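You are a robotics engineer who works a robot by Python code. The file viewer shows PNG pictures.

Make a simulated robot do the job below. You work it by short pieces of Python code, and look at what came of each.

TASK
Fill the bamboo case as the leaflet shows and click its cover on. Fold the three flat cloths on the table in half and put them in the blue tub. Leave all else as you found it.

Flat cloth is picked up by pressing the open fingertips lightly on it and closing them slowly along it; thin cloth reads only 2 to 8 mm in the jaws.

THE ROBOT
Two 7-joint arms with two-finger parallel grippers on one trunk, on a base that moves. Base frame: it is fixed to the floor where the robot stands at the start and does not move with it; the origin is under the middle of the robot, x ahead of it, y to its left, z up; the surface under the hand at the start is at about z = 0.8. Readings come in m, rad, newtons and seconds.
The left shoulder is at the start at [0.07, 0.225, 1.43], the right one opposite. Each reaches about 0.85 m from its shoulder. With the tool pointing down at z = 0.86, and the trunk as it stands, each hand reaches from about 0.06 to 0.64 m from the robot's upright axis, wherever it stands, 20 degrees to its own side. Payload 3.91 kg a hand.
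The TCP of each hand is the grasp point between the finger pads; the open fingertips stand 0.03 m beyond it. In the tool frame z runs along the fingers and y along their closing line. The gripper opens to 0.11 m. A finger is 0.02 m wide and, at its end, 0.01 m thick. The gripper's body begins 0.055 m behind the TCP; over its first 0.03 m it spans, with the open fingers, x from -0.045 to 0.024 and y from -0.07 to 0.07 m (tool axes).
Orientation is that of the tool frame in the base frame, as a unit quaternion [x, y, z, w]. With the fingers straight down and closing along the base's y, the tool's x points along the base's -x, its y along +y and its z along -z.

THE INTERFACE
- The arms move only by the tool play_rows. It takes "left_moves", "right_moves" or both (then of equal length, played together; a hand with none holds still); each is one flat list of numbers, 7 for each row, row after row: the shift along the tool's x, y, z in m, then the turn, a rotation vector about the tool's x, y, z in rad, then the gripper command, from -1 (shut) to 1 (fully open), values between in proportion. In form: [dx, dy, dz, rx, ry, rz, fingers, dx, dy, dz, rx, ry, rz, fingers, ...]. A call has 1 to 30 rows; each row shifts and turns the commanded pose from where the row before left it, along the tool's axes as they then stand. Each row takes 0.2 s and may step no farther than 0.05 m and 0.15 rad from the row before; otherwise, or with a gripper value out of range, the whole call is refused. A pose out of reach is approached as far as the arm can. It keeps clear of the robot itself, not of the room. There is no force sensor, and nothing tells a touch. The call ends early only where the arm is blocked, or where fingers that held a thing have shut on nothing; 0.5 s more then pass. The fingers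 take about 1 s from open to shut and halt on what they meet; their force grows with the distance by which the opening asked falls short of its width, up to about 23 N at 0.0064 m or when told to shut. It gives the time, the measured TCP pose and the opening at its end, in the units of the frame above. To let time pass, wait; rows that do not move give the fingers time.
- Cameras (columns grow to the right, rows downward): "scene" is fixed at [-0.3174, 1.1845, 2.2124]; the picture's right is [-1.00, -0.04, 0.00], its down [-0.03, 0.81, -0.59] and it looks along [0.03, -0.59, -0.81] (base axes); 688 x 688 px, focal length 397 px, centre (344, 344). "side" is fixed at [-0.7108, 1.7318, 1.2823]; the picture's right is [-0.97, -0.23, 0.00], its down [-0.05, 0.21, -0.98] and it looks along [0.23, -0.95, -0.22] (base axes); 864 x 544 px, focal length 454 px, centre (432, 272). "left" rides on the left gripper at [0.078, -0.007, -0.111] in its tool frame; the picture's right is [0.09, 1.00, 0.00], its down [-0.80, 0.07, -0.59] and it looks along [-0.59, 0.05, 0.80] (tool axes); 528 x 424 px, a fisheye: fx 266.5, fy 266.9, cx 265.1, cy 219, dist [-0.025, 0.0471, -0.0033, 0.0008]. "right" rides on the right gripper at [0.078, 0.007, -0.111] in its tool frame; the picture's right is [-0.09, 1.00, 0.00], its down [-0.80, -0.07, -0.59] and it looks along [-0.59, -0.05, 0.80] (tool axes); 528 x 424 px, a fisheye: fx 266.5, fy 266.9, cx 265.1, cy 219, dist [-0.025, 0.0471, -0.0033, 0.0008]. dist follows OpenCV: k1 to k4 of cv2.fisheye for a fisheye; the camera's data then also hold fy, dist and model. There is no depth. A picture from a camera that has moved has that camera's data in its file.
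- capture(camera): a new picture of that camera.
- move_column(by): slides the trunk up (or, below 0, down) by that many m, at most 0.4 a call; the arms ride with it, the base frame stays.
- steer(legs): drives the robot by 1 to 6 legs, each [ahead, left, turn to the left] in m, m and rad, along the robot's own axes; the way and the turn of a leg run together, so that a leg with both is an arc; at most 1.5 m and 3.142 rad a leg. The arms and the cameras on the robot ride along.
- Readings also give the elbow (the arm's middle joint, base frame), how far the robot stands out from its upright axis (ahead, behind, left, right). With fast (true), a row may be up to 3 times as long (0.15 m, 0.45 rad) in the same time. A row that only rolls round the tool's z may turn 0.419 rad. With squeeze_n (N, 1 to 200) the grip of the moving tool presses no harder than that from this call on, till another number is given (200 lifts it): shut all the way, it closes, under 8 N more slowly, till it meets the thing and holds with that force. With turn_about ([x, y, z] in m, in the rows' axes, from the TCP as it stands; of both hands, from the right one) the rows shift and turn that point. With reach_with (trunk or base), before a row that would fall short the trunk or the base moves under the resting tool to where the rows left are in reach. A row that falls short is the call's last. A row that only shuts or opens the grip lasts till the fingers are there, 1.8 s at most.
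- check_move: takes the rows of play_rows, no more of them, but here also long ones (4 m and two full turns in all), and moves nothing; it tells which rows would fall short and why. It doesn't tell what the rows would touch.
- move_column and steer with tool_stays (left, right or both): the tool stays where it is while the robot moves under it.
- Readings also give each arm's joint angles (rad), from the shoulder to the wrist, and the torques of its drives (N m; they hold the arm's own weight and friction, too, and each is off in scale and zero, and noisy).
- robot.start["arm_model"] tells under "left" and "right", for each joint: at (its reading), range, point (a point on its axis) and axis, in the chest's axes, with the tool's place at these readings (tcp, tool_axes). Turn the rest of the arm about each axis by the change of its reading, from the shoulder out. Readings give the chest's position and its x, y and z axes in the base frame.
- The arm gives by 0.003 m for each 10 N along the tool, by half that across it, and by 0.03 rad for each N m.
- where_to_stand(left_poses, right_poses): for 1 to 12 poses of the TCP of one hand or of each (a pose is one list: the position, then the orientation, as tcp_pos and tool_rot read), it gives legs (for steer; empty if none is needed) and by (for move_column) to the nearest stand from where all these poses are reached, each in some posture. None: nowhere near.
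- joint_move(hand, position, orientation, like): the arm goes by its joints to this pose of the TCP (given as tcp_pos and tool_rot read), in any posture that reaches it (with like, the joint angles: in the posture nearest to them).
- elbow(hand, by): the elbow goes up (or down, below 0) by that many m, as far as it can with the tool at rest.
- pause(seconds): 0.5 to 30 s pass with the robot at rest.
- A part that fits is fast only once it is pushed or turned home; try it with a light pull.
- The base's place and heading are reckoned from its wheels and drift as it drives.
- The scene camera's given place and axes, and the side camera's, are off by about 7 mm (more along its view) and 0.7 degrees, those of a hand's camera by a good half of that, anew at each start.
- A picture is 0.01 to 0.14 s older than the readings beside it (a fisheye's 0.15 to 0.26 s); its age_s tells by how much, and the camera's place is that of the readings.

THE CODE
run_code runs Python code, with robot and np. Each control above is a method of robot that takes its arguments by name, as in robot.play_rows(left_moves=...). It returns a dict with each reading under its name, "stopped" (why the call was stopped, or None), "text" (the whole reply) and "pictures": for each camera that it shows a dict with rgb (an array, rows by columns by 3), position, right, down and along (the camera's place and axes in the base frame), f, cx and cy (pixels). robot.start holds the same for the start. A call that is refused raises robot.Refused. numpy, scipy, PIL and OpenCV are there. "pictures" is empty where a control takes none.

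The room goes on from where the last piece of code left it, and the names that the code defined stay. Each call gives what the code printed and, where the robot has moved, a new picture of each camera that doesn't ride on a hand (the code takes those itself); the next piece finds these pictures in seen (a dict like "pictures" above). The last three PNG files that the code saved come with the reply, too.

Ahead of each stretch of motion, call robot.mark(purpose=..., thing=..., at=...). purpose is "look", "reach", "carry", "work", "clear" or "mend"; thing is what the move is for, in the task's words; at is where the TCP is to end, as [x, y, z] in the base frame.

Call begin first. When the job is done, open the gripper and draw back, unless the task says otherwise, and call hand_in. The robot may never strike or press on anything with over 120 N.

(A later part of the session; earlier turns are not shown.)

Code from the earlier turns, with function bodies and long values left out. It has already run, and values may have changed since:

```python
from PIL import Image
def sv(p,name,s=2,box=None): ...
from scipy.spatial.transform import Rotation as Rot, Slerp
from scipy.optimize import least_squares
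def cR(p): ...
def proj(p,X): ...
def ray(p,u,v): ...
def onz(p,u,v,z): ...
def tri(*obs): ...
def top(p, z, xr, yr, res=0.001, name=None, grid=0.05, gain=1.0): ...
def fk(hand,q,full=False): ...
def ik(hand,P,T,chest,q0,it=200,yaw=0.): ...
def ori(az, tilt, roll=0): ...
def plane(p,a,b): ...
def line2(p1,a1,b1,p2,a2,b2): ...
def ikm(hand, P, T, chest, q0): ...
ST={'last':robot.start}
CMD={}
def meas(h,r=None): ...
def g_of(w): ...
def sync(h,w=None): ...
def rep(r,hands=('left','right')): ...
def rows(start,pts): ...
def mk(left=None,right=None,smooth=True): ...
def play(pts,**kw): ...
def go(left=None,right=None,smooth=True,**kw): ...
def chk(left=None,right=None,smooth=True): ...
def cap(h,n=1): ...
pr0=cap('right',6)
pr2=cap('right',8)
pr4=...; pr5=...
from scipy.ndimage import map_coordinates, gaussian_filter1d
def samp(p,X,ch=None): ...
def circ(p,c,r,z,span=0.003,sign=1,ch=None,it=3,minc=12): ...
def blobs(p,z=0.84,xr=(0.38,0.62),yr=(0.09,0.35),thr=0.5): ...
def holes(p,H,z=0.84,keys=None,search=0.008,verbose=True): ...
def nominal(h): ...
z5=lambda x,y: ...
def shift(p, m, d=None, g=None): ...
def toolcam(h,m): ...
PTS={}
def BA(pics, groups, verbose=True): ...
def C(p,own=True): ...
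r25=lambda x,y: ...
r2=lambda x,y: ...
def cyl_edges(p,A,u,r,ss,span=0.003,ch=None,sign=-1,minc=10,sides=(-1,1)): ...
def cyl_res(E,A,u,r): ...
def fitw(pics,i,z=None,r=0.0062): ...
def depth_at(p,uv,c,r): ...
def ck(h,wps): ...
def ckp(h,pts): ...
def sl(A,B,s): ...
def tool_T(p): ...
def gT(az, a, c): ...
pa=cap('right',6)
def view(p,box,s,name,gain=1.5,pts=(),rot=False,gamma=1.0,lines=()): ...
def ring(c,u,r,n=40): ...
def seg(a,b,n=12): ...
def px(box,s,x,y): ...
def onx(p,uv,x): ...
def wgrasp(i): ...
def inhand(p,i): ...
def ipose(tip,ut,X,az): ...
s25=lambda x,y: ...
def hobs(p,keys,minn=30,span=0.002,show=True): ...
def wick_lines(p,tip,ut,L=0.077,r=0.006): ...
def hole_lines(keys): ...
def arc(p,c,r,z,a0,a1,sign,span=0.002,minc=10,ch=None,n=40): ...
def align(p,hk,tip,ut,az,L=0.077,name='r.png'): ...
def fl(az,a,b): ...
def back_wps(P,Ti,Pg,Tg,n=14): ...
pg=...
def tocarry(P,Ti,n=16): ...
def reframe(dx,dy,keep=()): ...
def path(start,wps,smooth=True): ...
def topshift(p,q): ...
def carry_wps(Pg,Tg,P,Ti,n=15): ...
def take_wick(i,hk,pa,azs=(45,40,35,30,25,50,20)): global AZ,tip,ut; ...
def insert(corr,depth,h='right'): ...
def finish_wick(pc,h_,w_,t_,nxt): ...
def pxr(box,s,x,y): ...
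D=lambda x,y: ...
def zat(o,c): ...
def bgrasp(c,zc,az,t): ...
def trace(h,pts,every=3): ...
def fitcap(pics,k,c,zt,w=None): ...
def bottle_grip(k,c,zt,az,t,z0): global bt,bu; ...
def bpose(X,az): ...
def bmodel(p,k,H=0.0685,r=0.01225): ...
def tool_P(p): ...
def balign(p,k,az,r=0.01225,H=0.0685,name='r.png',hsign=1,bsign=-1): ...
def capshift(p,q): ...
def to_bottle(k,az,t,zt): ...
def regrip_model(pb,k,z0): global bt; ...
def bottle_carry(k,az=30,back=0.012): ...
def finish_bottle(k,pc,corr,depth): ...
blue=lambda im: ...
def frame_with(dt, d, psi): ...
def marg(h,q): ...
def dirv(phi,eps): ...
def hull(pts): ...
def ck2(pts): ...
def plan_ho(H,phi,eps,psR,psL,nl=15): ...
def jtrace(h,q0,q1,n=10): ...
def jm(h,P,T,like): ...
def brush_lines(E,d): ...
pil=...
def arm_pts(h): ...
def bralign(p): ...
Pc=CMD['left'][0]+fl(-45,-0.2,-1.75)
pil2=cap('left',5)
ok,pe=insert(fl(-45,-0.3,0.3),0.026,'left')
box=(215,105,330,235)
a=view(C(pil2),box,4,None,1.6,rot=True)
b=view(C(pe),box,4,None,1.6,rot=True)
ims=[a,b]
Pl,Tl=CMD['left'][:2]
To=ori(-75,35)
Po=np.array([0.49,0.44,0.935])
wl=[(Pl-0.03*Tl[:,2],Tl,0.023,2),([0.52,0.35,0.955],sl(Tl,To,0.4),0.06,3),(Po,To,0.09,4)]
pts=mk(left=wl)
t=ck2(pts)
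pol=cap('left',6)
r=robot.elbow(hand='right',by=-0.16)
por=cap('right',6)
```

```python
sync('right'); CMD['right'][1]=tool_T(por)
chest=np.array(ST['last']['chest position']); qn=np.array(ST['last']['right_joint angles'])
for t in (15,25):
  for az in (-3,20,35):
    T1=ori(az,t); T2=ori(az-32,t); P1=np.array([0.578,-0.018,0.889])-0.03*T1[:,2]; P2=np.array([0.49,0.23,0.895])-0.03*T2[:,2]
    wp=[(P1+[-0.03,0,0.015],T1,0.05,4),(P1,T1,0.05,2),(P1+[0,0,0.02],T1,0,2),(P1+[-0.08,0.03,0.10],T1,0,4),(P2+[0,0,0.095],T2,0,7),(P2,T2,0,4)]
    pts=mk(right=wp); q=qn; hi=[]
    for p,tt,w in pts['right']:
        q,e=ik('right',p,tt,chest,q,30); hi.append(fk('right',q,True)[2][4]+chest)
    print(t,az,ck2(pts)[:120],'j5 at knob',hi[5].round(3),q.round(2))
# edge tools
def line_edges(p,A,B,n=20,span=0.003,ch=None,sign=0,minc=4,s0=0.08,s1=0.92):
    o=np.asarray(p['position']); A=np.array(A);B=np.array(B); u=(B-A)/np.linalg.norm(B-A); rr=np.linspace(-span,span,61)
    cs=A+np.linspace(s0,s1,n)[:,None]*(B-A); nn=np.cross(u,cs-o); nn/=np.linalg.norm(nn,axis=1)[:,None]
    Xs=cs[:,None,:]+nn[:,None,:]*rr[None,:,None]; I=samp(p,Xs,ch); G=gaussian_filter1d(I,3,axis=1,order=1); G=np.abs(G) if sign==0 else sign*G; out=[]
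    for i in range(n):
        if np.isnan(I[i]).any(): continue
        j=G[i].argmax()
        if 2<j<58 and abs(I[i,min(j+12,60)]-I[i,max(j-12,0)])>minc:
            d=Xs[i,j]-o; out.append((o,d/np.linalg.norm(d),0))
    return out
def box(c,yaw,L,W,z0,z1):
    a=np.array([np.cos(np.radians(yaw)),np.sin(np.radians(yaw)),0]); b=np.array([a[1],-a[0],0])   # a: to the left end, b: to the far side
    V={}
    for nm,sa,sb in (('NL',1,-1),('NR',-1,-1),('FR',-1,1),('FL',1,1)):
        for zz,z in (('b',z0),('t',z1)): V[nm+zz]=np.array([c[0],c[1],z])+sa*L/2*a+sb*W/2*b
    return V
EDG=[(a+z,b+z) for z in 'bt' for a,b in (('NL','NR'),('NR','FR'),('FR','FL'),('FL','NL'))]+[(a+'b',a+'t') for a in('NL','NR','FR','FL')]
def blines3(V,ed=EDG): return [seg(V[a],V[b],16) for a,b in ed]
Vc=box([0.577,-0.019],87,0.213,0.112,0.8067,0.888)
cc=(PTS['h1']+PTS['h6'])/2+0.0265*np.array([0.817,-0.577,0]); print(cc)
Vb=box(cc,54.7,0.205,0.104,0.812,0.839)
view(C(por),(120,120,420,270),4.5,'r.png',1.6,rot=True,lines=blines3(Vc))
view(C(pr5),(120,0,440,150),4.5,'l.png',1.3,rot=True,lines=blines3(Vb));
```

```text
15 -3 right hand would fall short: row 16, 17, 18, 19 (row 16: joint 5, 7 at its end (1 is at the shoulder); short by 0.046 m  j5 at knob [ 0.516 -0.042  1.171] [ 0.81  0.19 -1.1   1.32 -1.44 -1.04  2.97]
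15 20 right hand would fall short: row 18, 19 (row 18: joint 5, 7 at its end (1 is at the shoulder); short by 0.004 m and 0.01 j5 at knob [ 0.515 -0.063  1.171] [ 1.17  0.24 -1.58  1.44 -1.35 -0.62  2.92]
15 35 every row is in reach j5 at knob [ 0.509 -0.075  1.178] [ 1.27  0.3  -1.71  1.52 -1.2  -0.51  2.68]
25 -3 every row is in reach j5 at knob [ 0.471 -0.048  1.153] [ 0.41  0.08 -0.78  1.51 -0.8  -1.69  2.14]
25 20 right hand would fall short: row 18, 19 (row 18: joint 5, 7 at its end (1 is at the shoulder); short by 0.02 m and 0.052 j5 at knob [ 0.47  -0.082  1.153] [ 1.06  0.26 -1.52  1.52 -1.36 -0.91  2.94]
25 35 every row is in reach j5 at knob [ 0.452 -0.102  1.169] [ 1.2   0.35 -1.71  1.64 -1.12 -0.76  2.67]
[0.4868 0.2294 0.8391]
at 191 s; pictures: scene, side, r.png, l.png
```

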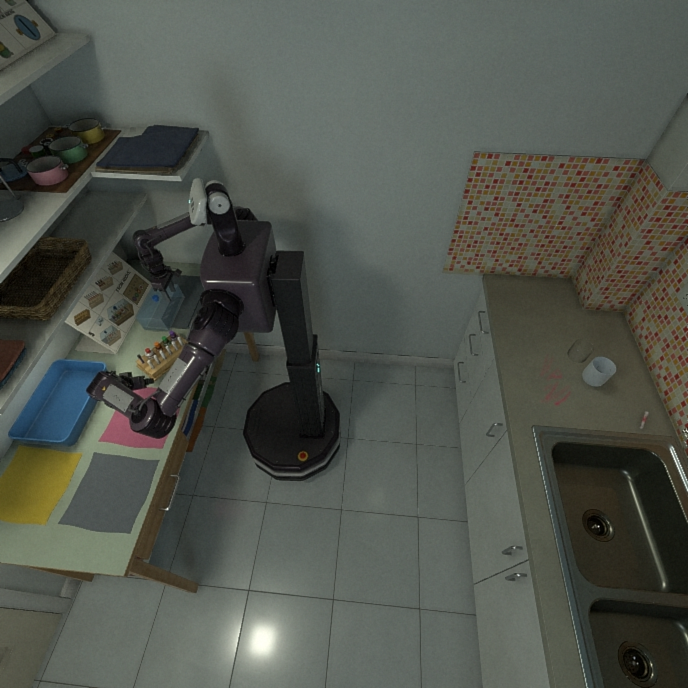

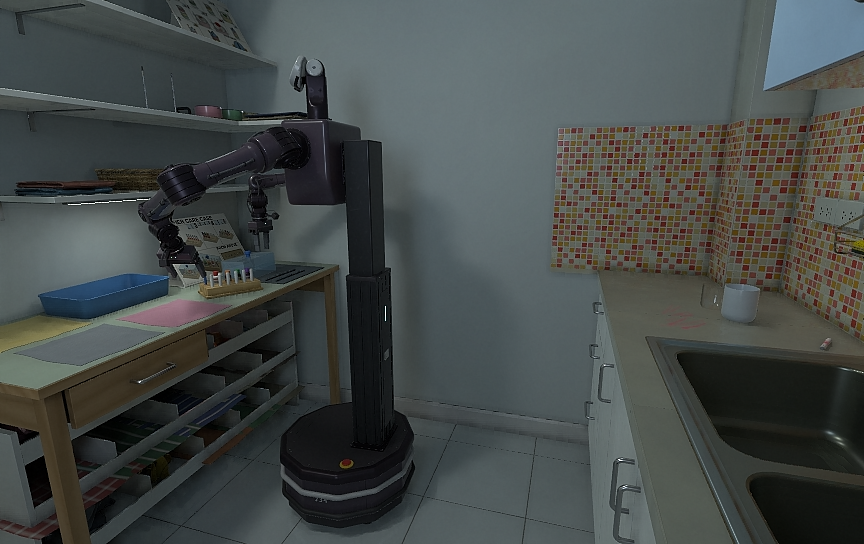

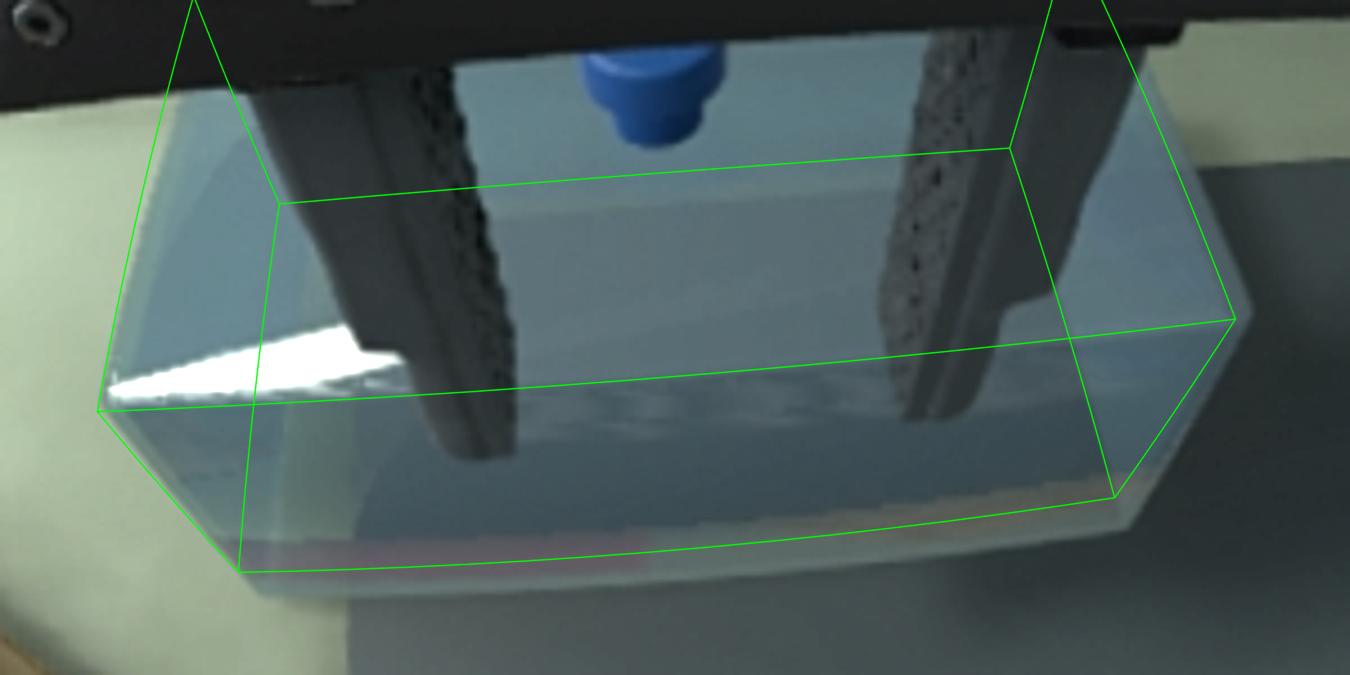

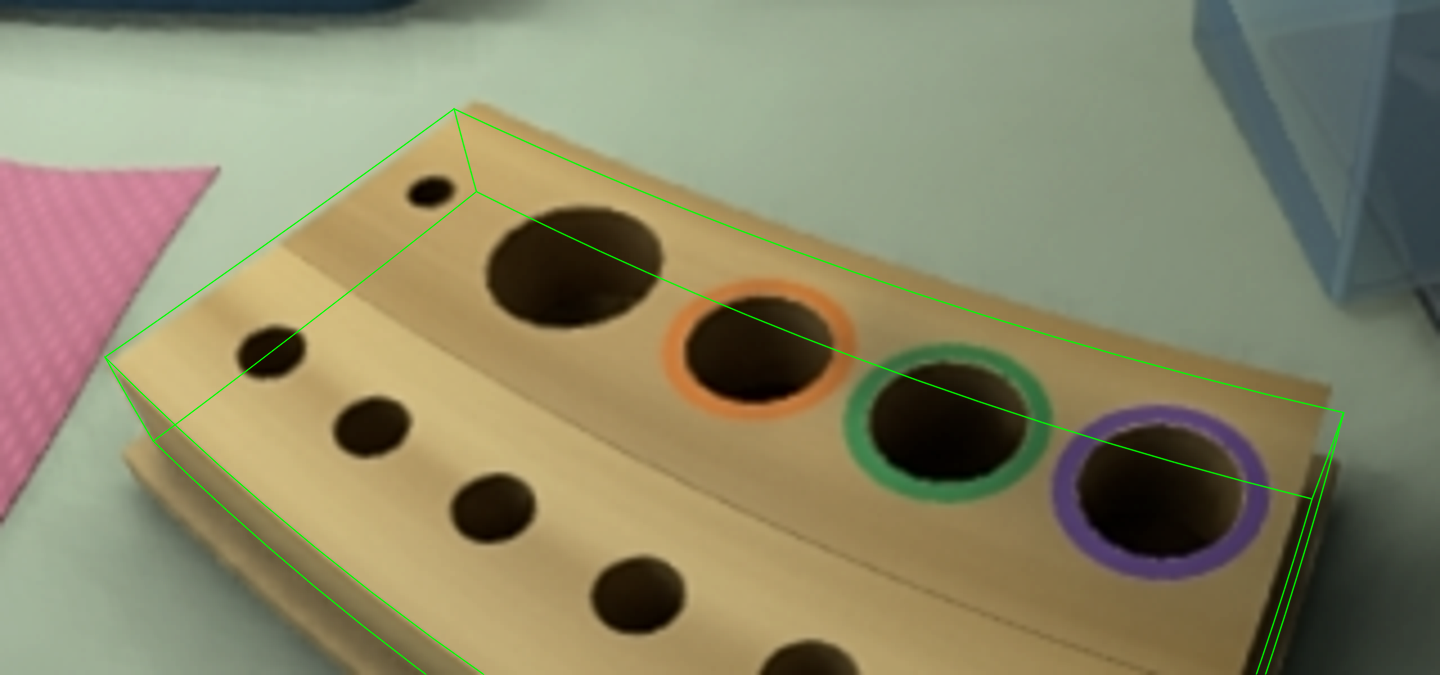

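```python
def boxV(x):
    # x: centre of the lower rim (3), rotvec tilt (2, base x,y), yaw deg, L, W, H
    V=box([0,0],x[5],x[6],x[7],0,x[8]); Rr=Rot.from_rotvec([x[3],x[4],0]).as_matrix()
    V={k:Rr@v+x[:3] for k,v in V.items()}; V['up']=Rr[:,2]; V['c']=x[:3]+Rr[:,2]*x[8]; return V
rr2=lambda x,y:(527-((x+.5)/2-.5),423-((y+.5)/2-.5))
bp=(120,120,420,270)
OB=[(pr2,{k:r25(*v) for k,v in dict(NLt=(472,910),NRt=(997,861),NLb=(520,1030),NRb=(963,985),FLt=(517,748),FRt=(910,712)).items()}),
(pr4,{k:r25(*v) for k,v in dict(NLt=(957,846),NLb=(929,968),NRb=(1250,866),NRt=(1297,746),FLt=(878,708),FRt=(1164,651),FLb=(868,820)).items()}),
(pr5,{k:r25(*v) for k,v in dict(NLt=(996,668),NLb=(965,853),FLb=(883,706)).items()}),
(por,{k:pxr(bp,4.5,*v) for k,v in dict(NLt=(106,398),NRt=(1253,313),NLb=(262,597),NRb=(1127,529)).items()}),
(pg,{k:rr2(*v) for k,v in dict(NLb=(481,571),NRb=(832,521),NRt=(831,374)).items()}),
(pa,{k:r25(*v) for k,v in dict(NLb=(530,628),NRb=(981,575)).items()}),
(pr0,{k:r2(*v) for k,v in dict(NLt=(689,380),NRt=(353,369),NLb=(657,313),NRb=(370,324)).items()})]
def fc(x):
    V=boxV(x); return np.concatenate([(proj(C(p),V[k])-uv) for p,o in OB for k,uv in o.items()])
s=least_squares(fc,[0.575,-0.02,0.805,0,0.05,87,0.213,0.115,0.083],loss='soft_l1',x_scale=[1e-3]*3+[.01,.01,1,1e-3,1e-3,1e-3]); xc=s.x; print(xc,np.degrees(xc[3:5]),np.abs(s.fun).mean()); print(s.fun.round(1))
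Vc=boxV(xc); print({k:v.round(4) for k,v in Vc.items()})
a=view(C(por),bp,4,None,1.6,rot=True,lines=blines3(Vc)); b=view(C(pr5),(0,70,190,230),6,None,1.6,rot=True,lines=blines3(Vc))
Image.fromarray(a).save('r.png'); Image.fromarray(b).save('r4.png')
# case block top edges
def fit_case(pics,x0,z=None,span=0.003,free=(1,1,1,1,1),edges=EDG[4:8]):
    x=np.array(x0,float); z=z or PTS['h1'][2]
    for it in range(3):
        V=box(x[:2],x[2],x[3],x[4],0.81,z); E=[(a,b,line_edges(p,V[a],V[b],24,span if it==0 else 0.0015,minc=10)) for p in pics for a,b in edges]; E=[e for e in E if len(e[2])>5]
        def f(y):
            V=box(y[:2],y[2],y[3],y[4],0.81,z); return np.r_[np.concatenate([cyl_res(e,V[a],(V[b]-V[a])/np.linalg.norm(V[b]-V[a]),0) for a,b,e in E]),(y-x0)*(1-np.array(free))*1e5]
        s=least_squares(f,x,loss='cauchy',f_scale=0.25,x_scale=[1e-3,1e-3,1,1e-3,1e-3]); x=s.x
    print(x,'med %.2f'%np.median(np.abs(s.fun)),[(a+b,len(e)) for a,b,e in E]); return x
xb0=[0.4885,0.2285,54.7,0.203,0.108]
xb=fit_case([C(pr5),C(pr4),C(pr0)],xb0,span=0.004)
fit_case([C(pg)],xb);fit_case([C(pil)],xb,free=(1,1,1,0,1));fit_case([C(pol)],xb);fit_case([C(por)],xb,free=(1,1,1,0,0));
view(C(pol),(130,110,330,220),6,'l.png',1.3,rot=True,lines=blines3(box(xb[:2],xb[2],xb[3],xb[4],0.812,0.8391),EDG[4:]));
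```

```text
[ 0.5728 -0.0217  0.8047 -0.0156  0.0711 85.887   0.2071  0.1203  0.0854] [-0.8954  4.075 ] 0.9142269556188635
[ 0.4 -0.2 -0.5  0.8  1.2  1.1  0.1  0.2 -2.4  0.4  1.5  0.1  0.3 -0.9  0.6 -1.3 -0.  -1.6 -0.7 -0.2 -0.2  0.7 -0.6 -0.6 -0.3 -0.4 -0.1  0.4  0.
  0.4 -0.3 -0.3  0.8 -0.6  2.  -0.2  1.8  0.4  0.5  0.3 -1.3 -0.2  0.3  0.9  0.3 -1.2 -1.1 -0.  -0.4 -0.1 -0.5 -0.2 -7.8 11.5 -0.4 -0.1 -0.8 -0.4]
{'NLb': array([0.5203, 0.0859, 0.8068]), 'NLt': array([0.5264, 0.0873, 0.892 ]), 'NRb': array([ 0.5056, -0.1206,  0.8111]), 'NRt': array([ 0.5117, -0.1193,  0.8963]), 'FRb': array([ 0.6253, -0.1293,  0.8027]), 'FRt': array([ 0.6314, -0.128 ,  0.8879]), 'FLb': array([0.64  , 0.0773, 0.7984]), 'FLt': array([0.6461, 0.0786, 0.8836]), 'up': array([0.0711, 0.0156, 0.9973]), 'c': array([ 0.5789, -0.0203,  0.8899])}
[ 0.4893  0.2284 54.5994  0.1996  0.1098] med 0.06 [('NLtNRt', 12), ('NRtFRt', 12), ('FRtFLt', 24), ('FLtNLt', 12), ('NLtNRt', 21), ('NRtFRt', 24), ('FRtFLt', 21)]
[ 0.49    0.2286 54.6087  0.1996  0.1102] med 0.08 [('NLtNRt', 24), ('NRtFRt', 24), ('FRtFLt', 23), ('FLtNLt', 15)]
[ 0.4885  0.2276 54.4313  0.1996  0.1095] med 0.06 [('NLtNRt', 10), ('NRtFRt', 12), ('FRtFLt', 8), ('FLtNLt', 15)]
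[ 1.5552  1.7918 54.4005 -3.5841 -0.0556] med 0.04 [('FLtNLt', 20)]
[ 0.4889  0.2271 54.593   0.1996  0.1098] med 0.10 [('NLtNRt', 11), ('NRtFRt', 22), ('FRtFLt', 24), ('FLtNLt', 8)]
at 191 s; pictures: r.png, r4.png, l.png
```

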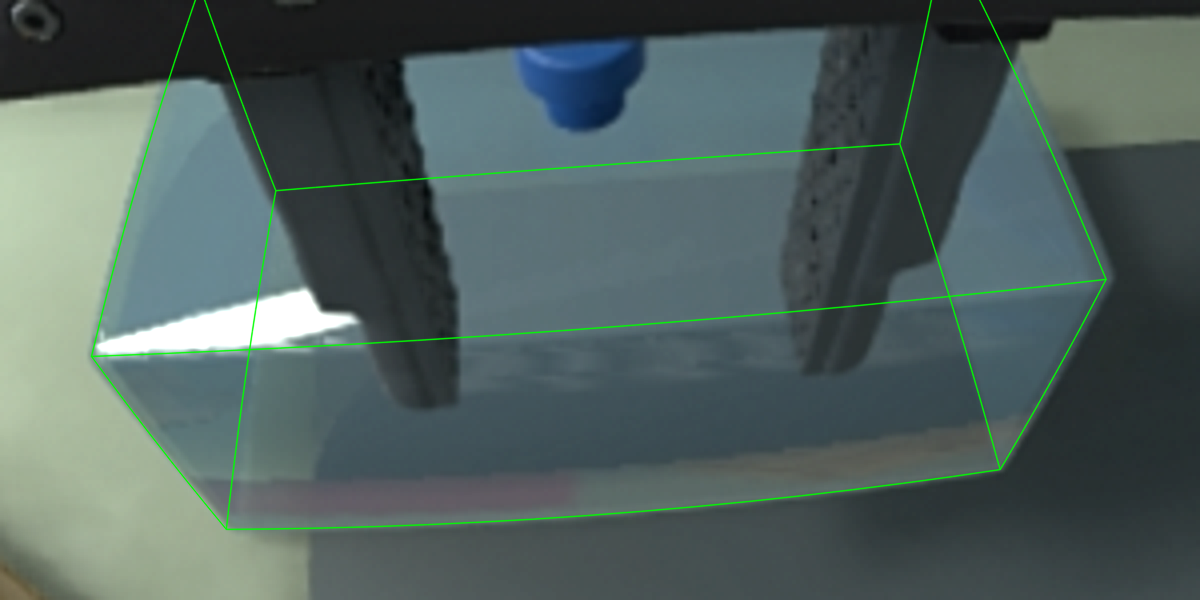

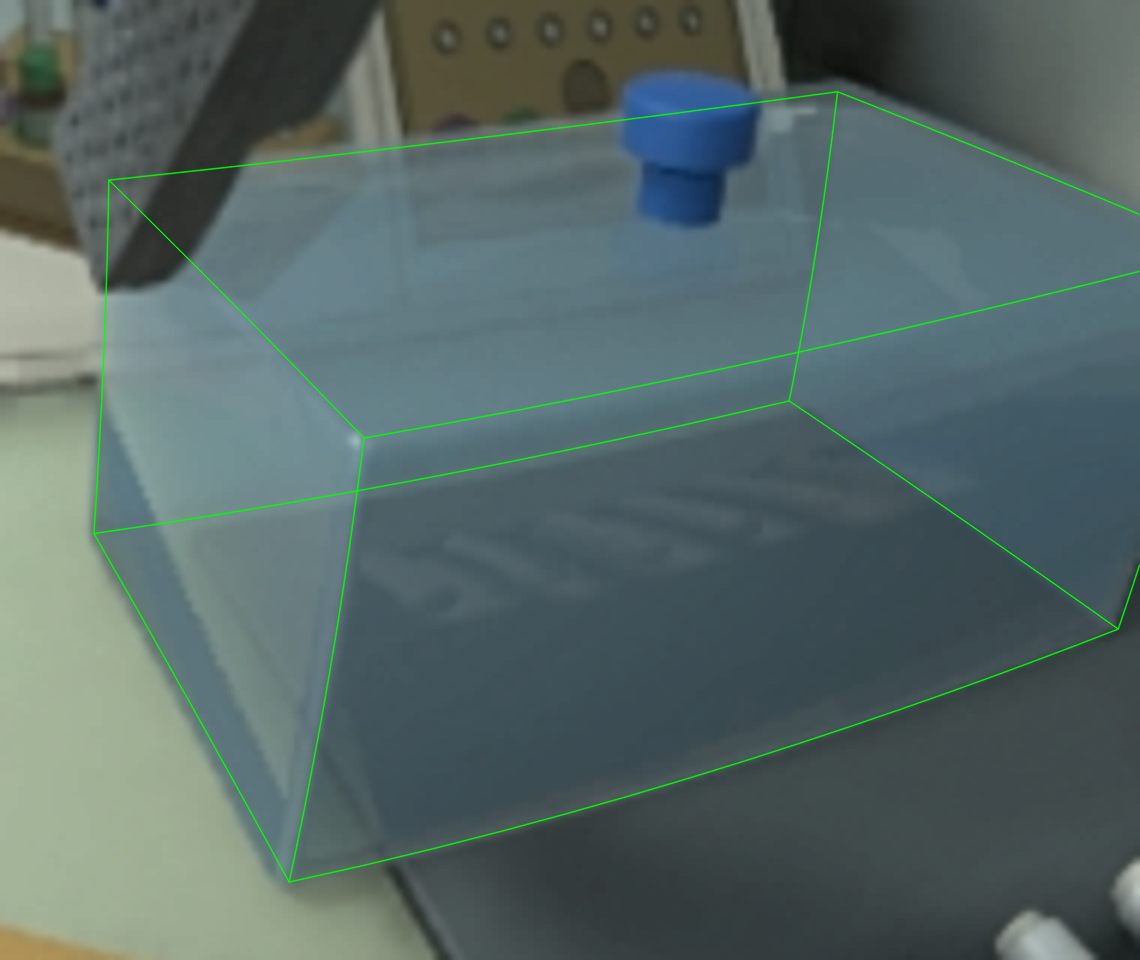

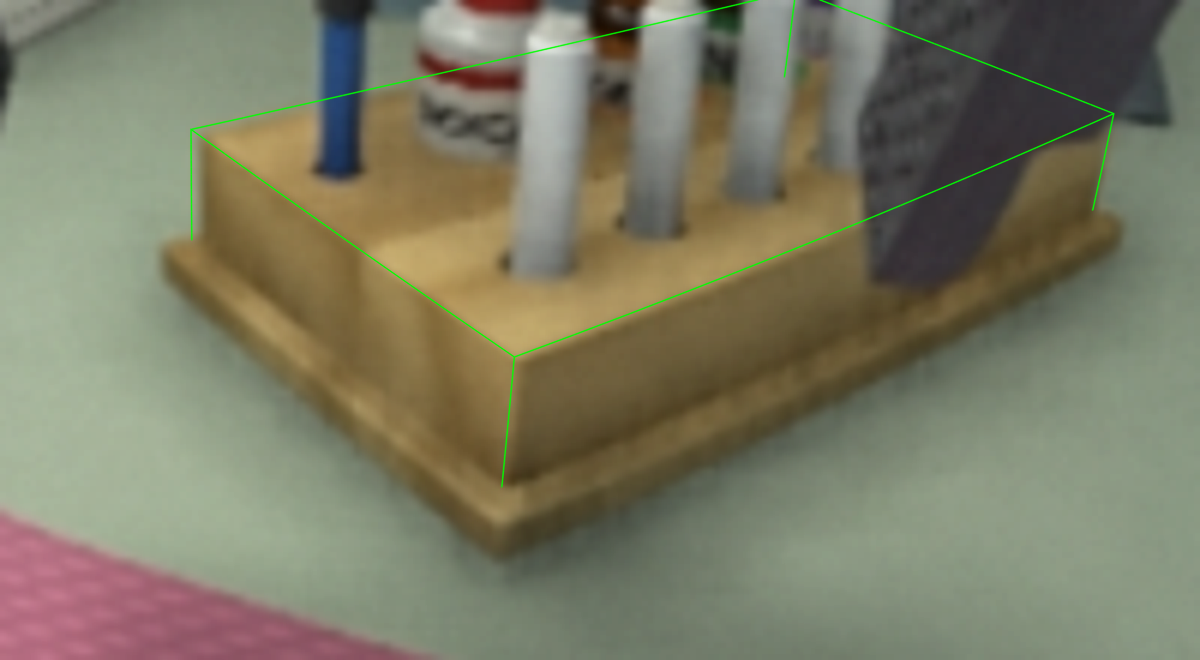

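```python
Rt=Rot.from_rotvec([xc[3],xc[4],0]).as_matrix(); up=Rt[:,2]
Tk=Rt@ori(8,25); Kc=np.array([0.5775,-0.0203,0.8903])
Pk=Kc+0.0012*up-0.01*Tk[:,0]-0.03*Tk[:,2]; Pp=Pk-0.03*Tk[:,2]+[-0.01,0,0.005]; print(Pk,Pp)
qk,e=ik('right',Pp,Tk,chest,np.array([0.2,0.3,-0.4,1.6,-0.2,-1.3,0.3])); print(qk,e,(fk('right',qk,True)[2][3:]+chest).round(3))
J=jtrace('right',qn,qk,12); A=hull(J); print(np.array([j[0] for j in J]).round(3).tolist()); print('minz',A[...,2].min(1).round(3))
print('j5',np.array([fk('right',qn+(qk-qn)*s,True)[2][4]+chest for s in np.linspace(0,1,6)]).round(3).tolist())
```

```text
[ 0.5762 -0.0203  0.9231] [ 0.5557 -0.0216  0.9561]
[ 0.1944 -0.0663  0.2675  1.6815 -0.3875 -1.5138 -0.0209] 1.1059483170057995e-05 [[ 0.149  0.038  1.051]
 [ 0.418 -0.039  1.111]
 [ 0.489 -0.03   1.134]
 [ 0.508 -0.028  1.082]]
[[0.495, -0.022, 0.959], [0.533, 0.039, 0.97], [0.566, 0.094, 0.991], [0.593, 0.136, 1.018], [0.616, 0.162, 1.047], [0.636, 0.17, 1.073], [0.65, 0.159, 1.089], [0.658, 0.133, 1.091], [0.655, 0.096, 1.078], [0.639, 0.054, 1.049], [0.606, 0.013, 1.006], [0.556, -0.022, 0.956]]
minz [0.929 0.937 0.957 0.986 1.017 1.043 1.059 1.061 1.047 1.016 0.974 0.924]
j5 [[0.504, -0.039, 1.221], [0.504, 0.02, 1.23], [0.498, 0.044, 1.234], [0.488, 0.035, 1.22], [0.466, 0.003, 1.179], [0.418, -0.039, 1.111]]
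at 191 s; pictures: none, as the robot has not moved
```

```python
pts=mk(right=[(Pp,Tk,0.05,4)]); t=ck2(pts); print(t); assert 'every' in t
r=play(pts); print(arm_pts('right')[3:].round(3))
assert r['stopped'] is None
r=robot.elbow(hand='right',by=-0.13); rep(r,('right',)); print([l for l in r['text'].split('\n') if 'reach' in l or 'cut' in l]); print(arm_pts('right')[3:].round(3))
pk=cap('right',6); pk['grp']=0
def knob_lines(Kc,up): return [ring(Kc+up*h,up,rr) for h,rr in((0,0.008),(0.015,0.013),(0.025,0.013))]
view(C(pk),(60,20,470,270),3.3,'r.png',1.6,rot=True,lines=blines3(Vc)+knob_lines(Kc,up));
```

```text
every row is in reach
t 193.3 stopped None chest [0.0055 0.2494 1.3417] base [0.0008, 0.2489, 0.009]
  right [ 0.5559 -0.0229  0.9554] err mm [ 0.2 -1.3 -0.7] rot err deg [-0.12  0.06  0.07] w 0.05 
    q [ 1.107  0.983 -1.388  1.616 -1.014 -0.407  1.901] el [0.238, -0.213, 1.263] tau [12.12, 2.73, 10.47, 1.76, 0.88, 0.02, -0.06]
[[ 0.239 -0.215  1.263]
 [ 0.474 -0.063  1.203]
 [ 0.486 -0.033  1.135]
 [ 0.505 -0.031  1.083]]
t 195.1 stopped None chest [0.0053 0.2498 1.3405] base [0.0008, 0.2489, 0.009]
  right [ 0.555  -0.0221  0.9551] err mm [-0.7 -0.5 -1. ] rot err deg [-0.04  0.18  0.21] w 0.05 
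    q [ 0.459  0.651 -0.339  1.545 -1.353 -0.866  1.522] el [0.197, -0.151, 1.131] tau [12.1, 4.68, 7.22, 7.29, 0.83, -0.01, -0.01]
[]
[[ 0.198 -0.152  1.131]
 [ 0.473 -0.092  1.179]
 [ 0.484 -0.033  1.134]
 [ 0.504 -0.03   1.083]]
at 195 s; pictures: scene, side, r.png
```

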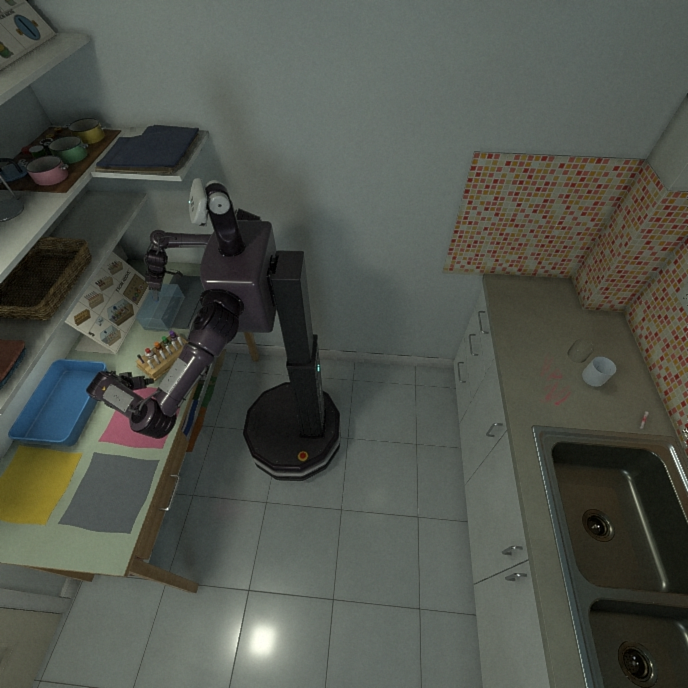

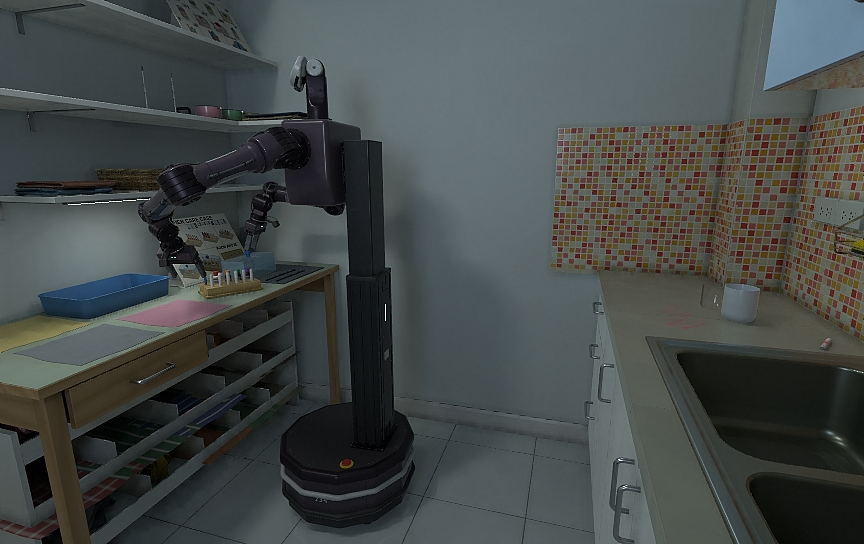

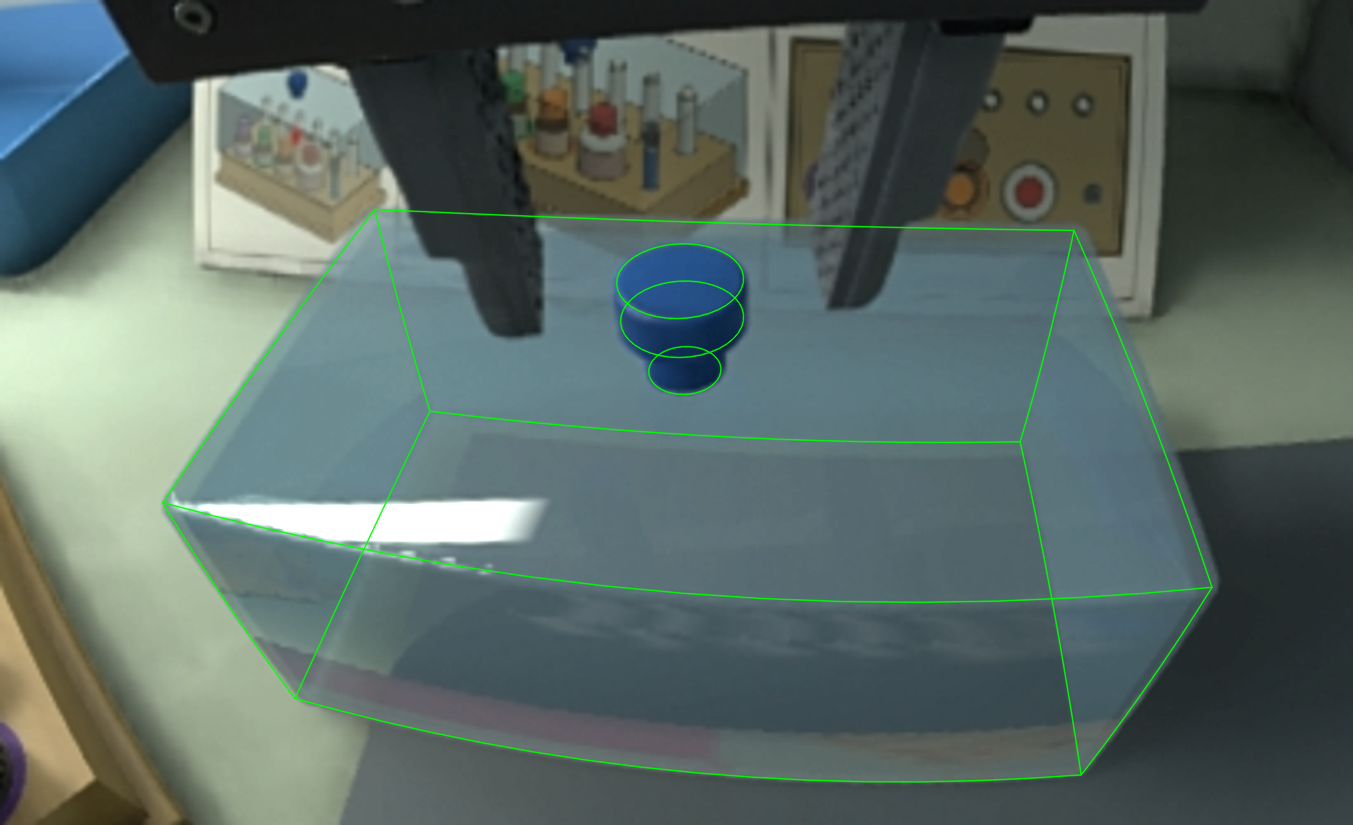

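```python
def sil_edges(p,V):
    # edges of the box on its outline for this camera
    o=np.asarray(p['position']); cen=np.mean([V[k] for k in V if len(k)==3],0)
    faces={'t':['NLt','NRt','FRt','FLt'],'b':['NLb','NRb','FRb','FLb'],'N':['NLb','NRb','NRt','NLt'],'F':['FLb','FRb','FRt','FLt'],'L':['NLb','FLb','FLt','NLt'],'R':['NRb','FRb','FRt','NRt']}
    vis={f:(np.mean([V[k] for k in v],0)-cen)@(o-np.mean([V[k] for k in v],0))>0 for f,v in faces.items()}
    return [(a,b) for a,b in EDG if sum(vis[f] for f,v in faces.items() if a in v and b in v)==1]
def samp3(p,X):
    uv=proj(p,X); im=p['rgb'].astype(float)
    return np.stack([map_coordinates(im[...,c],[uv[...,1],uv[...,0]],order=3,mode='constant',cval=np.nan) for c in range(3)],-1)
def line_edges3(p,A,B,n=24,span=0.003,minc=5,vmax=256):
    o=np.asarray(p['position']); u=(B-A)/np.linalg.norm(B-A); rr=np.linspace(-span,span,61)
    cs=A+np.linspace(0.06,0.94,n)[:,None]*(B-A); nn=np.cross(u,cs-o); nn/=np.linalg.norm(nn,axis=1)[:,None]
    Xs=cs[:,None,:]+nn[:,None,:]*rr[None,:,None]; I=samp3(p,Xs); G=np.linalg.norm(gaussian_filter1d(I,0.0005/(span/30),axis=1,order=1),axis=2); out=[]
    uv=proj(p,cs)
    for i in range(n):
        if np.isnan(I[i]).any() or uv[i,1]>vmax or np.hypot(*(uv[i]-[265,219]))>292 or I[i].sum(1).min()<60: continue
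        j=G[i].argmax()
        if 3<j<57 and np.linalg.norm(I[i,min(j+12,60)]-I[i,max(j-12,0)])>minc:
            d=Xs[i,j]-o; out.append((o,d/np.linalg.norm(d),0))
    return out
def fit_cover(pics,x0,free,its=(0.003,0.002),prior=None,show=True):
    x=np.array(x0,float); sc_=np.array([1e-3]*3+[.01,.01,.5,1e-3,1e-3,1e-3]); wt=np.where(np.array(free)>0,0.02,100.)/sc_
    if prior is not None: wt=np.maximum(wt,0.3/np.array(prior))
    for span in its:
        V=boxV(x); E=[(i,a,b,line_edges3(p,V[a],V[b],24,span)) for i,p in enumerate(pics) for a,b in sil_edges(p,V)]; E=[e for e in E if len(e[3])>4]
        def f(y):
            V=boxV(y); return np.r_[np.concatenate([cyl_res(e,V[a],(V[b]-V[a])/np.linalg.norm(V[b]-V[a]),0) for i,a,b,e in E]),(y-x0)*wt]
        s=least_squares(f,x,loss='cauchy',f_scale=0.4,x_scale=sc_); x=s.x
    V=boxV(x)
    if show: print(x.round(4),'tilt',np.degrees(x[3:5]).round(2),[(i,a+b,len(e),round(float(np.median(cyl_res(e,V[a],(V[b]-V[a])/np.linalg.norm(V[b]-V[a]),0))),1)) for i,a,b,e in E])
    return x
xc2=fit_cover([C(pk),C(por),C(pr5),C(pr4),C(pr2),C(pa)],xc,[1]*9)
xc3=fit_cover([C(pk)],xc2,[1]*6+[0]*3)
V3=boxV(xc3); print(V3['c'],V3['up'])
```

```text
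[ 0.5738 -0.0221  0.8032 -0.0291  0.0584 85.6564  0.2095  0.1199  0.088 ] tilt [-1.67  3.34] [(0, 'NLbNRb', 24, -0.6), (0, 'NRtFRt', 24, -0.8), (0, 'FRtFLt', 18, 0.2), (0, 'FLtNLt', 24, 0.2), (0, 'NLbNLt', 24, 0.0), (0, 'NRbNRt', 24, -0.5), (1, 'NLbNRb', 24, -0.8), (1, 'NRtFRt', 13, -1.0), (1, 'FLtNLt', 17, 0.3), (1, 'NLbNLt', 24, -0.5), (1, 'NRbNRt', 24, -0.9), (2, 'NLbNRb', 24, 0.3), (2, 'FLbNLb', 24, 0.0), (2, 'NRtFRt', 17, 0.1), (2, 'FRtFLt', 19, -0.5), (2, 'FLbFLt', 22, 0.0), (3, 'NLbNRb', 24, 0.1), (3, 'FLbNLb', 24, -0.4), (3, 'NRtFRt', 22, 0.1), (3, 'FRtFLt', 24, -0.0), (3, 'NRbNRt', 24, 0.4), (3, 'FLbFLt', 24, -0.1), (4, 'NLbNRb', 24, -0.1), (4, 'NRtFRt', 24, 0.2), (4, 'FRtFLt', 24, 0.0), (4, 'FLtNLt', 24, -0.4), (4, 'NLbNLt', 24, -0.1), (4, 'NRbNRt', 24, 0.7), (5, 'NLbNRb', 20, 1.6), (5, 'NLbNLt', 19, 0.8), (5, 'NRbNRt', 20, 1.0)]
[ 0.5733 -0.0227  0.8036 -0.0303  0.0579 85.6736  0.2095  0.1199  0.088 ] tilt [-1.74  3.32] [(0, 'NLbNRb', 24, -0.3), (0, 'NRtFRt', 24, -0.2), (0, 'FRtFLt', 20, 0.1), (0, 'FLtNLt', 24, -0.0), (0, 'NLbNLt', 24, -0.1), (0, 'NRbNRt', 24, 0.3)]
[ 0.5784 -0.0201  0.8914] [0.0578 0.0303 0.9979]
at 195 s; pictures: none, as the robot has not moved
```

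```python
Rt=Rot.from_rotvec([xc3[3],xc3[4],0]).as_matrix(); up=Rt[:,2]
Tk=Rt@ori(8,25); Kc=np.array([0.578,-0.0203,0.8909])
e=meas('right')[0]-CMD['right'][0]
Pk=Kc+0.0012*up-0.01*Tk[:,0]-0.03*Tk[:,2]-0.7*e
r=go(right=[(Pk+0.008*up+[-0.002,0,0],Tk,0.05,3),(Pk,Tk,0.05,2),(None,None,None,1),(None,None,0.0,1)])
pk2=cap('right',6); pk2['grp']=0
xg=fit_cover([C(pk2)],xc3,[1]*6+[0]*3)
view(C(pk2),(60,20,470,270),3.3,'r.png',1.6,rot=True,lines=blines3(boxV(xg)))
def cover_frame(x):
    return np.array(x[:3]),Rot.from_rotvec([x[3],x[4],0]).as_matrix()@Rot.from_euler('z',x[5],degrees=True).as_matrix()
def cover_inhand(p,x):
    c,Rc=cover_frame(x); T=tool_T(p); return T.T@(c-tool_P(p)),T.T@Rc
def cover_x(P,T,ih,dims):
    c=P+T@ih[0]; Rc=T@ih[1]; u=Rc[:,2]; ax=np.cross([0,0,1.],u); rv=ax/max(np.linalg.norm(ax),1e-9)*np.arccos(np.clip(u[2],-1,1))
    Z=Rot.from_rotvec(rv).as_matrix().T@Rc; return np.r_[c,rv[:2],np.degrees(np.arctan2(Z[1,0],Z[0,0])),dims]
def cover_pose(c,yaw,ih):
    T=Rot.from_euler('z',yaw,degrees=True).as_matrix()@ih[1].T; return np.array(c)-T@ih[0],T
IH=cover_inhand(pk2,xg); print(IH)
CC=np.array([0.4888,0.2273]); CY=54.55
P0,T0=CMD['right'][:2]; Ph,Th=cover_pose([*CC,0.846],CY,IH); P1,T1=cover_pose([0.565,-0.022,0.835],84,IH); P2,T2=cover_pose([0.50,0.0,0.905],78,IH); P3,T3=cover_pose([*CC,0.905],CY,IH)
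wp=[(P0+0.012*up,T0,0,2),(P1,T1,0,2),(P2,T2,0,4),(P3,T3,0,8),(Ph,Th,0,4)]
pts=mk(right=wp); print(ckp('right',pts['right']+[[Ph-[0,0,0.045],Th,0]]))
for p,t,w in pts['right'][::2]:
    V=boxV(cover_x(p,t,IH,xg[6:])); B=np.array([V[k] for k in V if k.endswith('b')]); print(p.round(3),'low %.3f'%B[:,2].min(),'ymax %.3f xmax %.3f'%(B[:,1].max(),B[:,0].max()),'wrist',(p-0.19*t[:,2]).round(3))
```

```text
t 197.2 stopped None chest [0.005  0.2496 1.3405] base [0.0008, 0.2489, 0.009]
  right [ 0.5767 -0.0205  0.925 ] err mm [-0.1 -1.   0.6] rot err deg [0.05 0.07 0.14] w 0.0267 
    q [ 0.478  0.623 -0.408  1.431 -1.162 -0.867  1.361] el [0.203, -0.143, 1.129] tau [11.63, 3.76, 6.09, 6.59, 0.53, 0.35, -0.11]
[ 0.5742 -0.0233  0.804  -0.0245  0.0564 85.8319  0.2095  0.1199  0.088 ] tilt [-1.4   3.23] [(0, 'NLbNRb', 24, -0.3), (0, 'NRtFRt', 24, -0.3), (0, 'FRtFLt', 18, 0.1), (0, 'FLtNLt', 24, -0.1), (0, 'NLbNLt', 24, -0.1), (0, 'NRbNRt', 24, 0.2)]
(array([0.0468, 0.0004, 0.1117]), array([[-0.1943,  0.8871, -0.4186],
       [ 0.9774,  0.2113, -0.006 ],
       [ 0.0831, -0.4103, -0.9081]]))
every row is in reach
[ 0.577 -0.019  0.93 ] low 0.802 ymax 0.087 xmax 0.642 wrist [ 0.508 -0.025  1.106]
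[ 0.572 -0.021  0.945] low 0.821 ymax 0.088 xmax 0.642 wrist [ 0.497 -0.027  1.12 ]
[ 0.545 -0.02   0.974] low 0.853 ymax 0.091 xmax 0.622 wrist [ 0.466 -0.026  1.146]
[ 0.505 -0.008  1.017] low 0.896 ymax 0.106 xmax 0.588 wrist [ 0.426 -0.009  1.19 ]
[0.493 0.017 1.026] low 0.905 ymax 0.133 xmax 0.582 wrist [0.414 0.022 1.199]
[0.489 0.083 1.026] low 0.905 ymax 0.201 xmax 0.587 wrist [0.411 0.096 1.199]
[0.486 0.163 1.026] low 0.905 ymax 0.282 xmax 0.591 wrist [0.41  0.184 1.199]
[0.485 0.22  1.026] low 0.905 ymax 0.339 xmax 0.596 wrist [0.411 0.249 1.199]
[0.485 0.229 1.021] low 0.899 ymax 0.347 xmax 0.598 wrist [0.412 0.262 1.193]
[0.485 0.229 0.987] low 0.866 ymax 0.347 xmax 0.598 wrist [0.412 0.262 1.16 ]
at 197 s; pictures: scene, side, r.png
```

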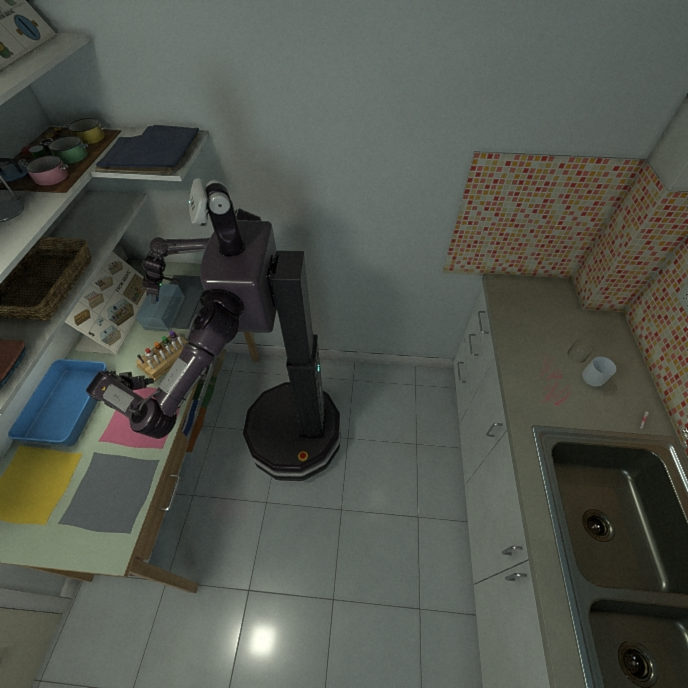

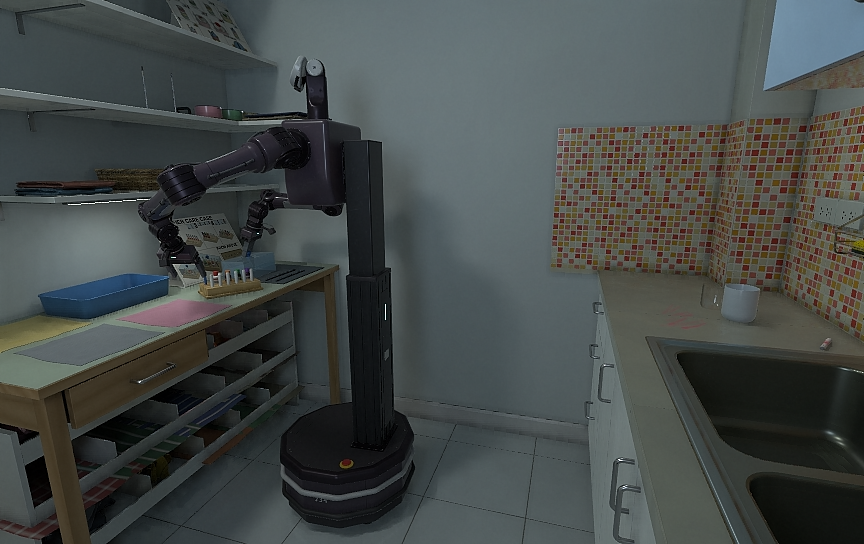

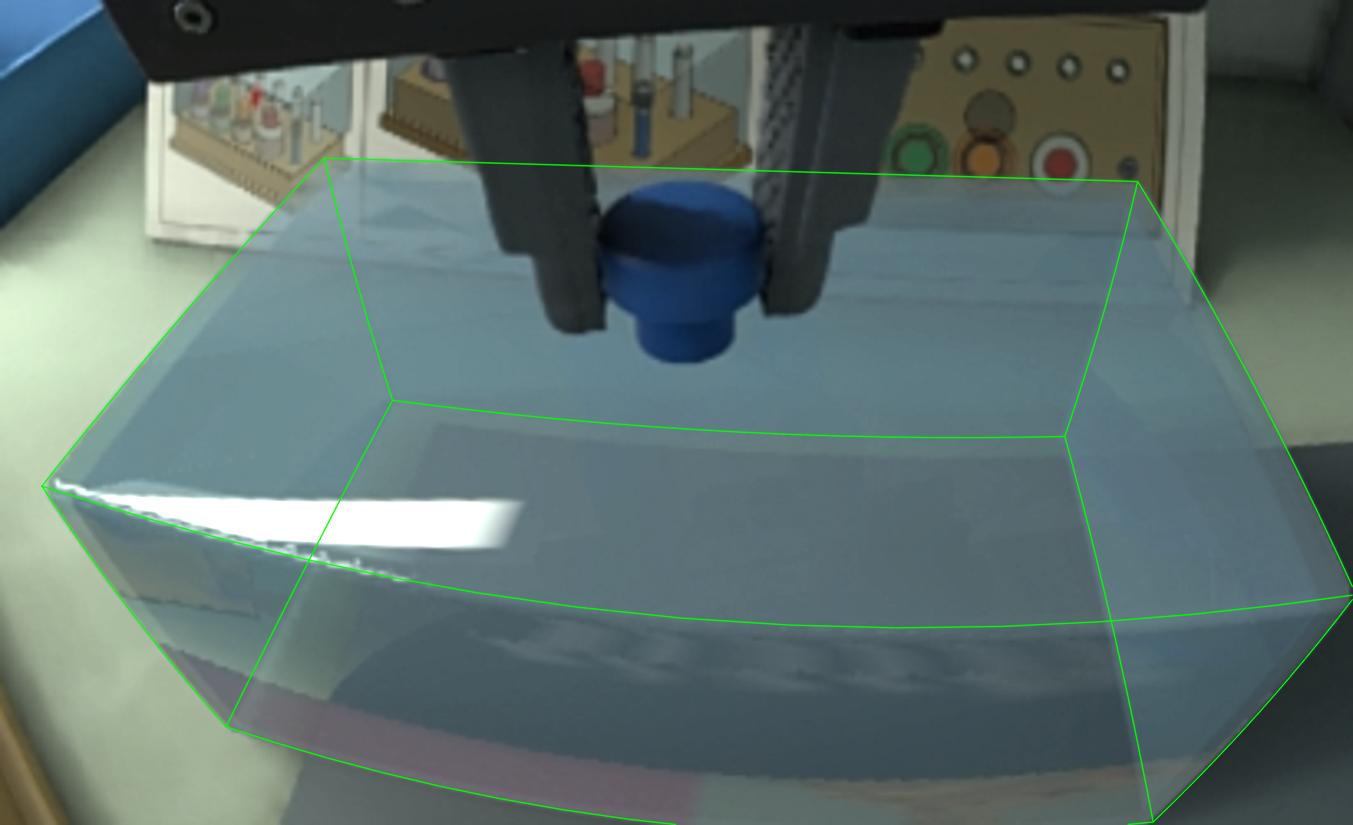

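```python
Ph,Th=cover_pose([*CC,0.849],CY,IH); P3,T3=cover_pose([*CC,0.907],CY,IH); P2,T2=cover_pose([0.50,0.0,0.907],78,IH)
wp=[(P0+0.012*up,T0,0,2),(P1,T1,0,2),(P2,T2,0,4),(P3,T3,0,9),(Ph,Th,0,5)]
robot.mark(purpose='carry',thing='cover',at=list(map(float,Ph-[0,0,0.039])))
r=go(right=wp)
pv=cap('right',6); pw=cap('left',6); pv['grp']=pw['grp']=0
xm=cover_x(tool_P(pv),tool_T(pv),IH,xg[6:]); print(xm)
xr=fit_cover([C(pv)],xm,[1]*6+[0]*3)
Vb=box(CC,CY,0.1996,0.1098,0.811,0.8391)
view(C(pv),(30,10,500,270),3,'r.png',1.4,rot=True,lines=blines3(boxV(xr))+blines3(Vb,EDG[4:8]))
view(C(pw),(120,110,340,270),6,'l.png',1.3,rot=True,lines=blines3(boxV(xr))+blines3(Vb,EDG[4:8]));
```

```text
t 204.7 stopped None chest [0.0052 0.2512 1.3408] base [0.0008, 0.2489, 0.009]
  right [0.4845 0.2286 0.9702] err mm [-0.5 -0.7  0.2] rot err deg [0.12 0.02 0.05] w 0.0267 
    q [ 0.391  0.216 -0.92   1.758  0.14  -1.716  1.159] el [0.196, -0.023, 1.072] tau [10.7, -2.65, 5.41, 9.84, 0.45, 0.52, -0.13]
[ 0.4883  0.227   0.8492  0.0016  0.0001 54.6149  0.2095  0.1199  0.088 ]
[ 0.4885  0.2273  0.8493  0.0031 -0.0011 54.5832  0.2095  0.1199  0.088 ] tilt [ 0.18 -0.06] [(0, 'NLbNRb', 24, -0.2), (0, 'NRtFRt', 23, -0.1), (0, 'FRtFLt', 18, 0.2), (0, 'FLtNLt', 24, -0.1), (0, 'NLbNLt', 24, -0.1), (0, 'NRbNRt', 24, 0.5)]
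at 205 s; pictures: scene, side, r.png, l.png
```

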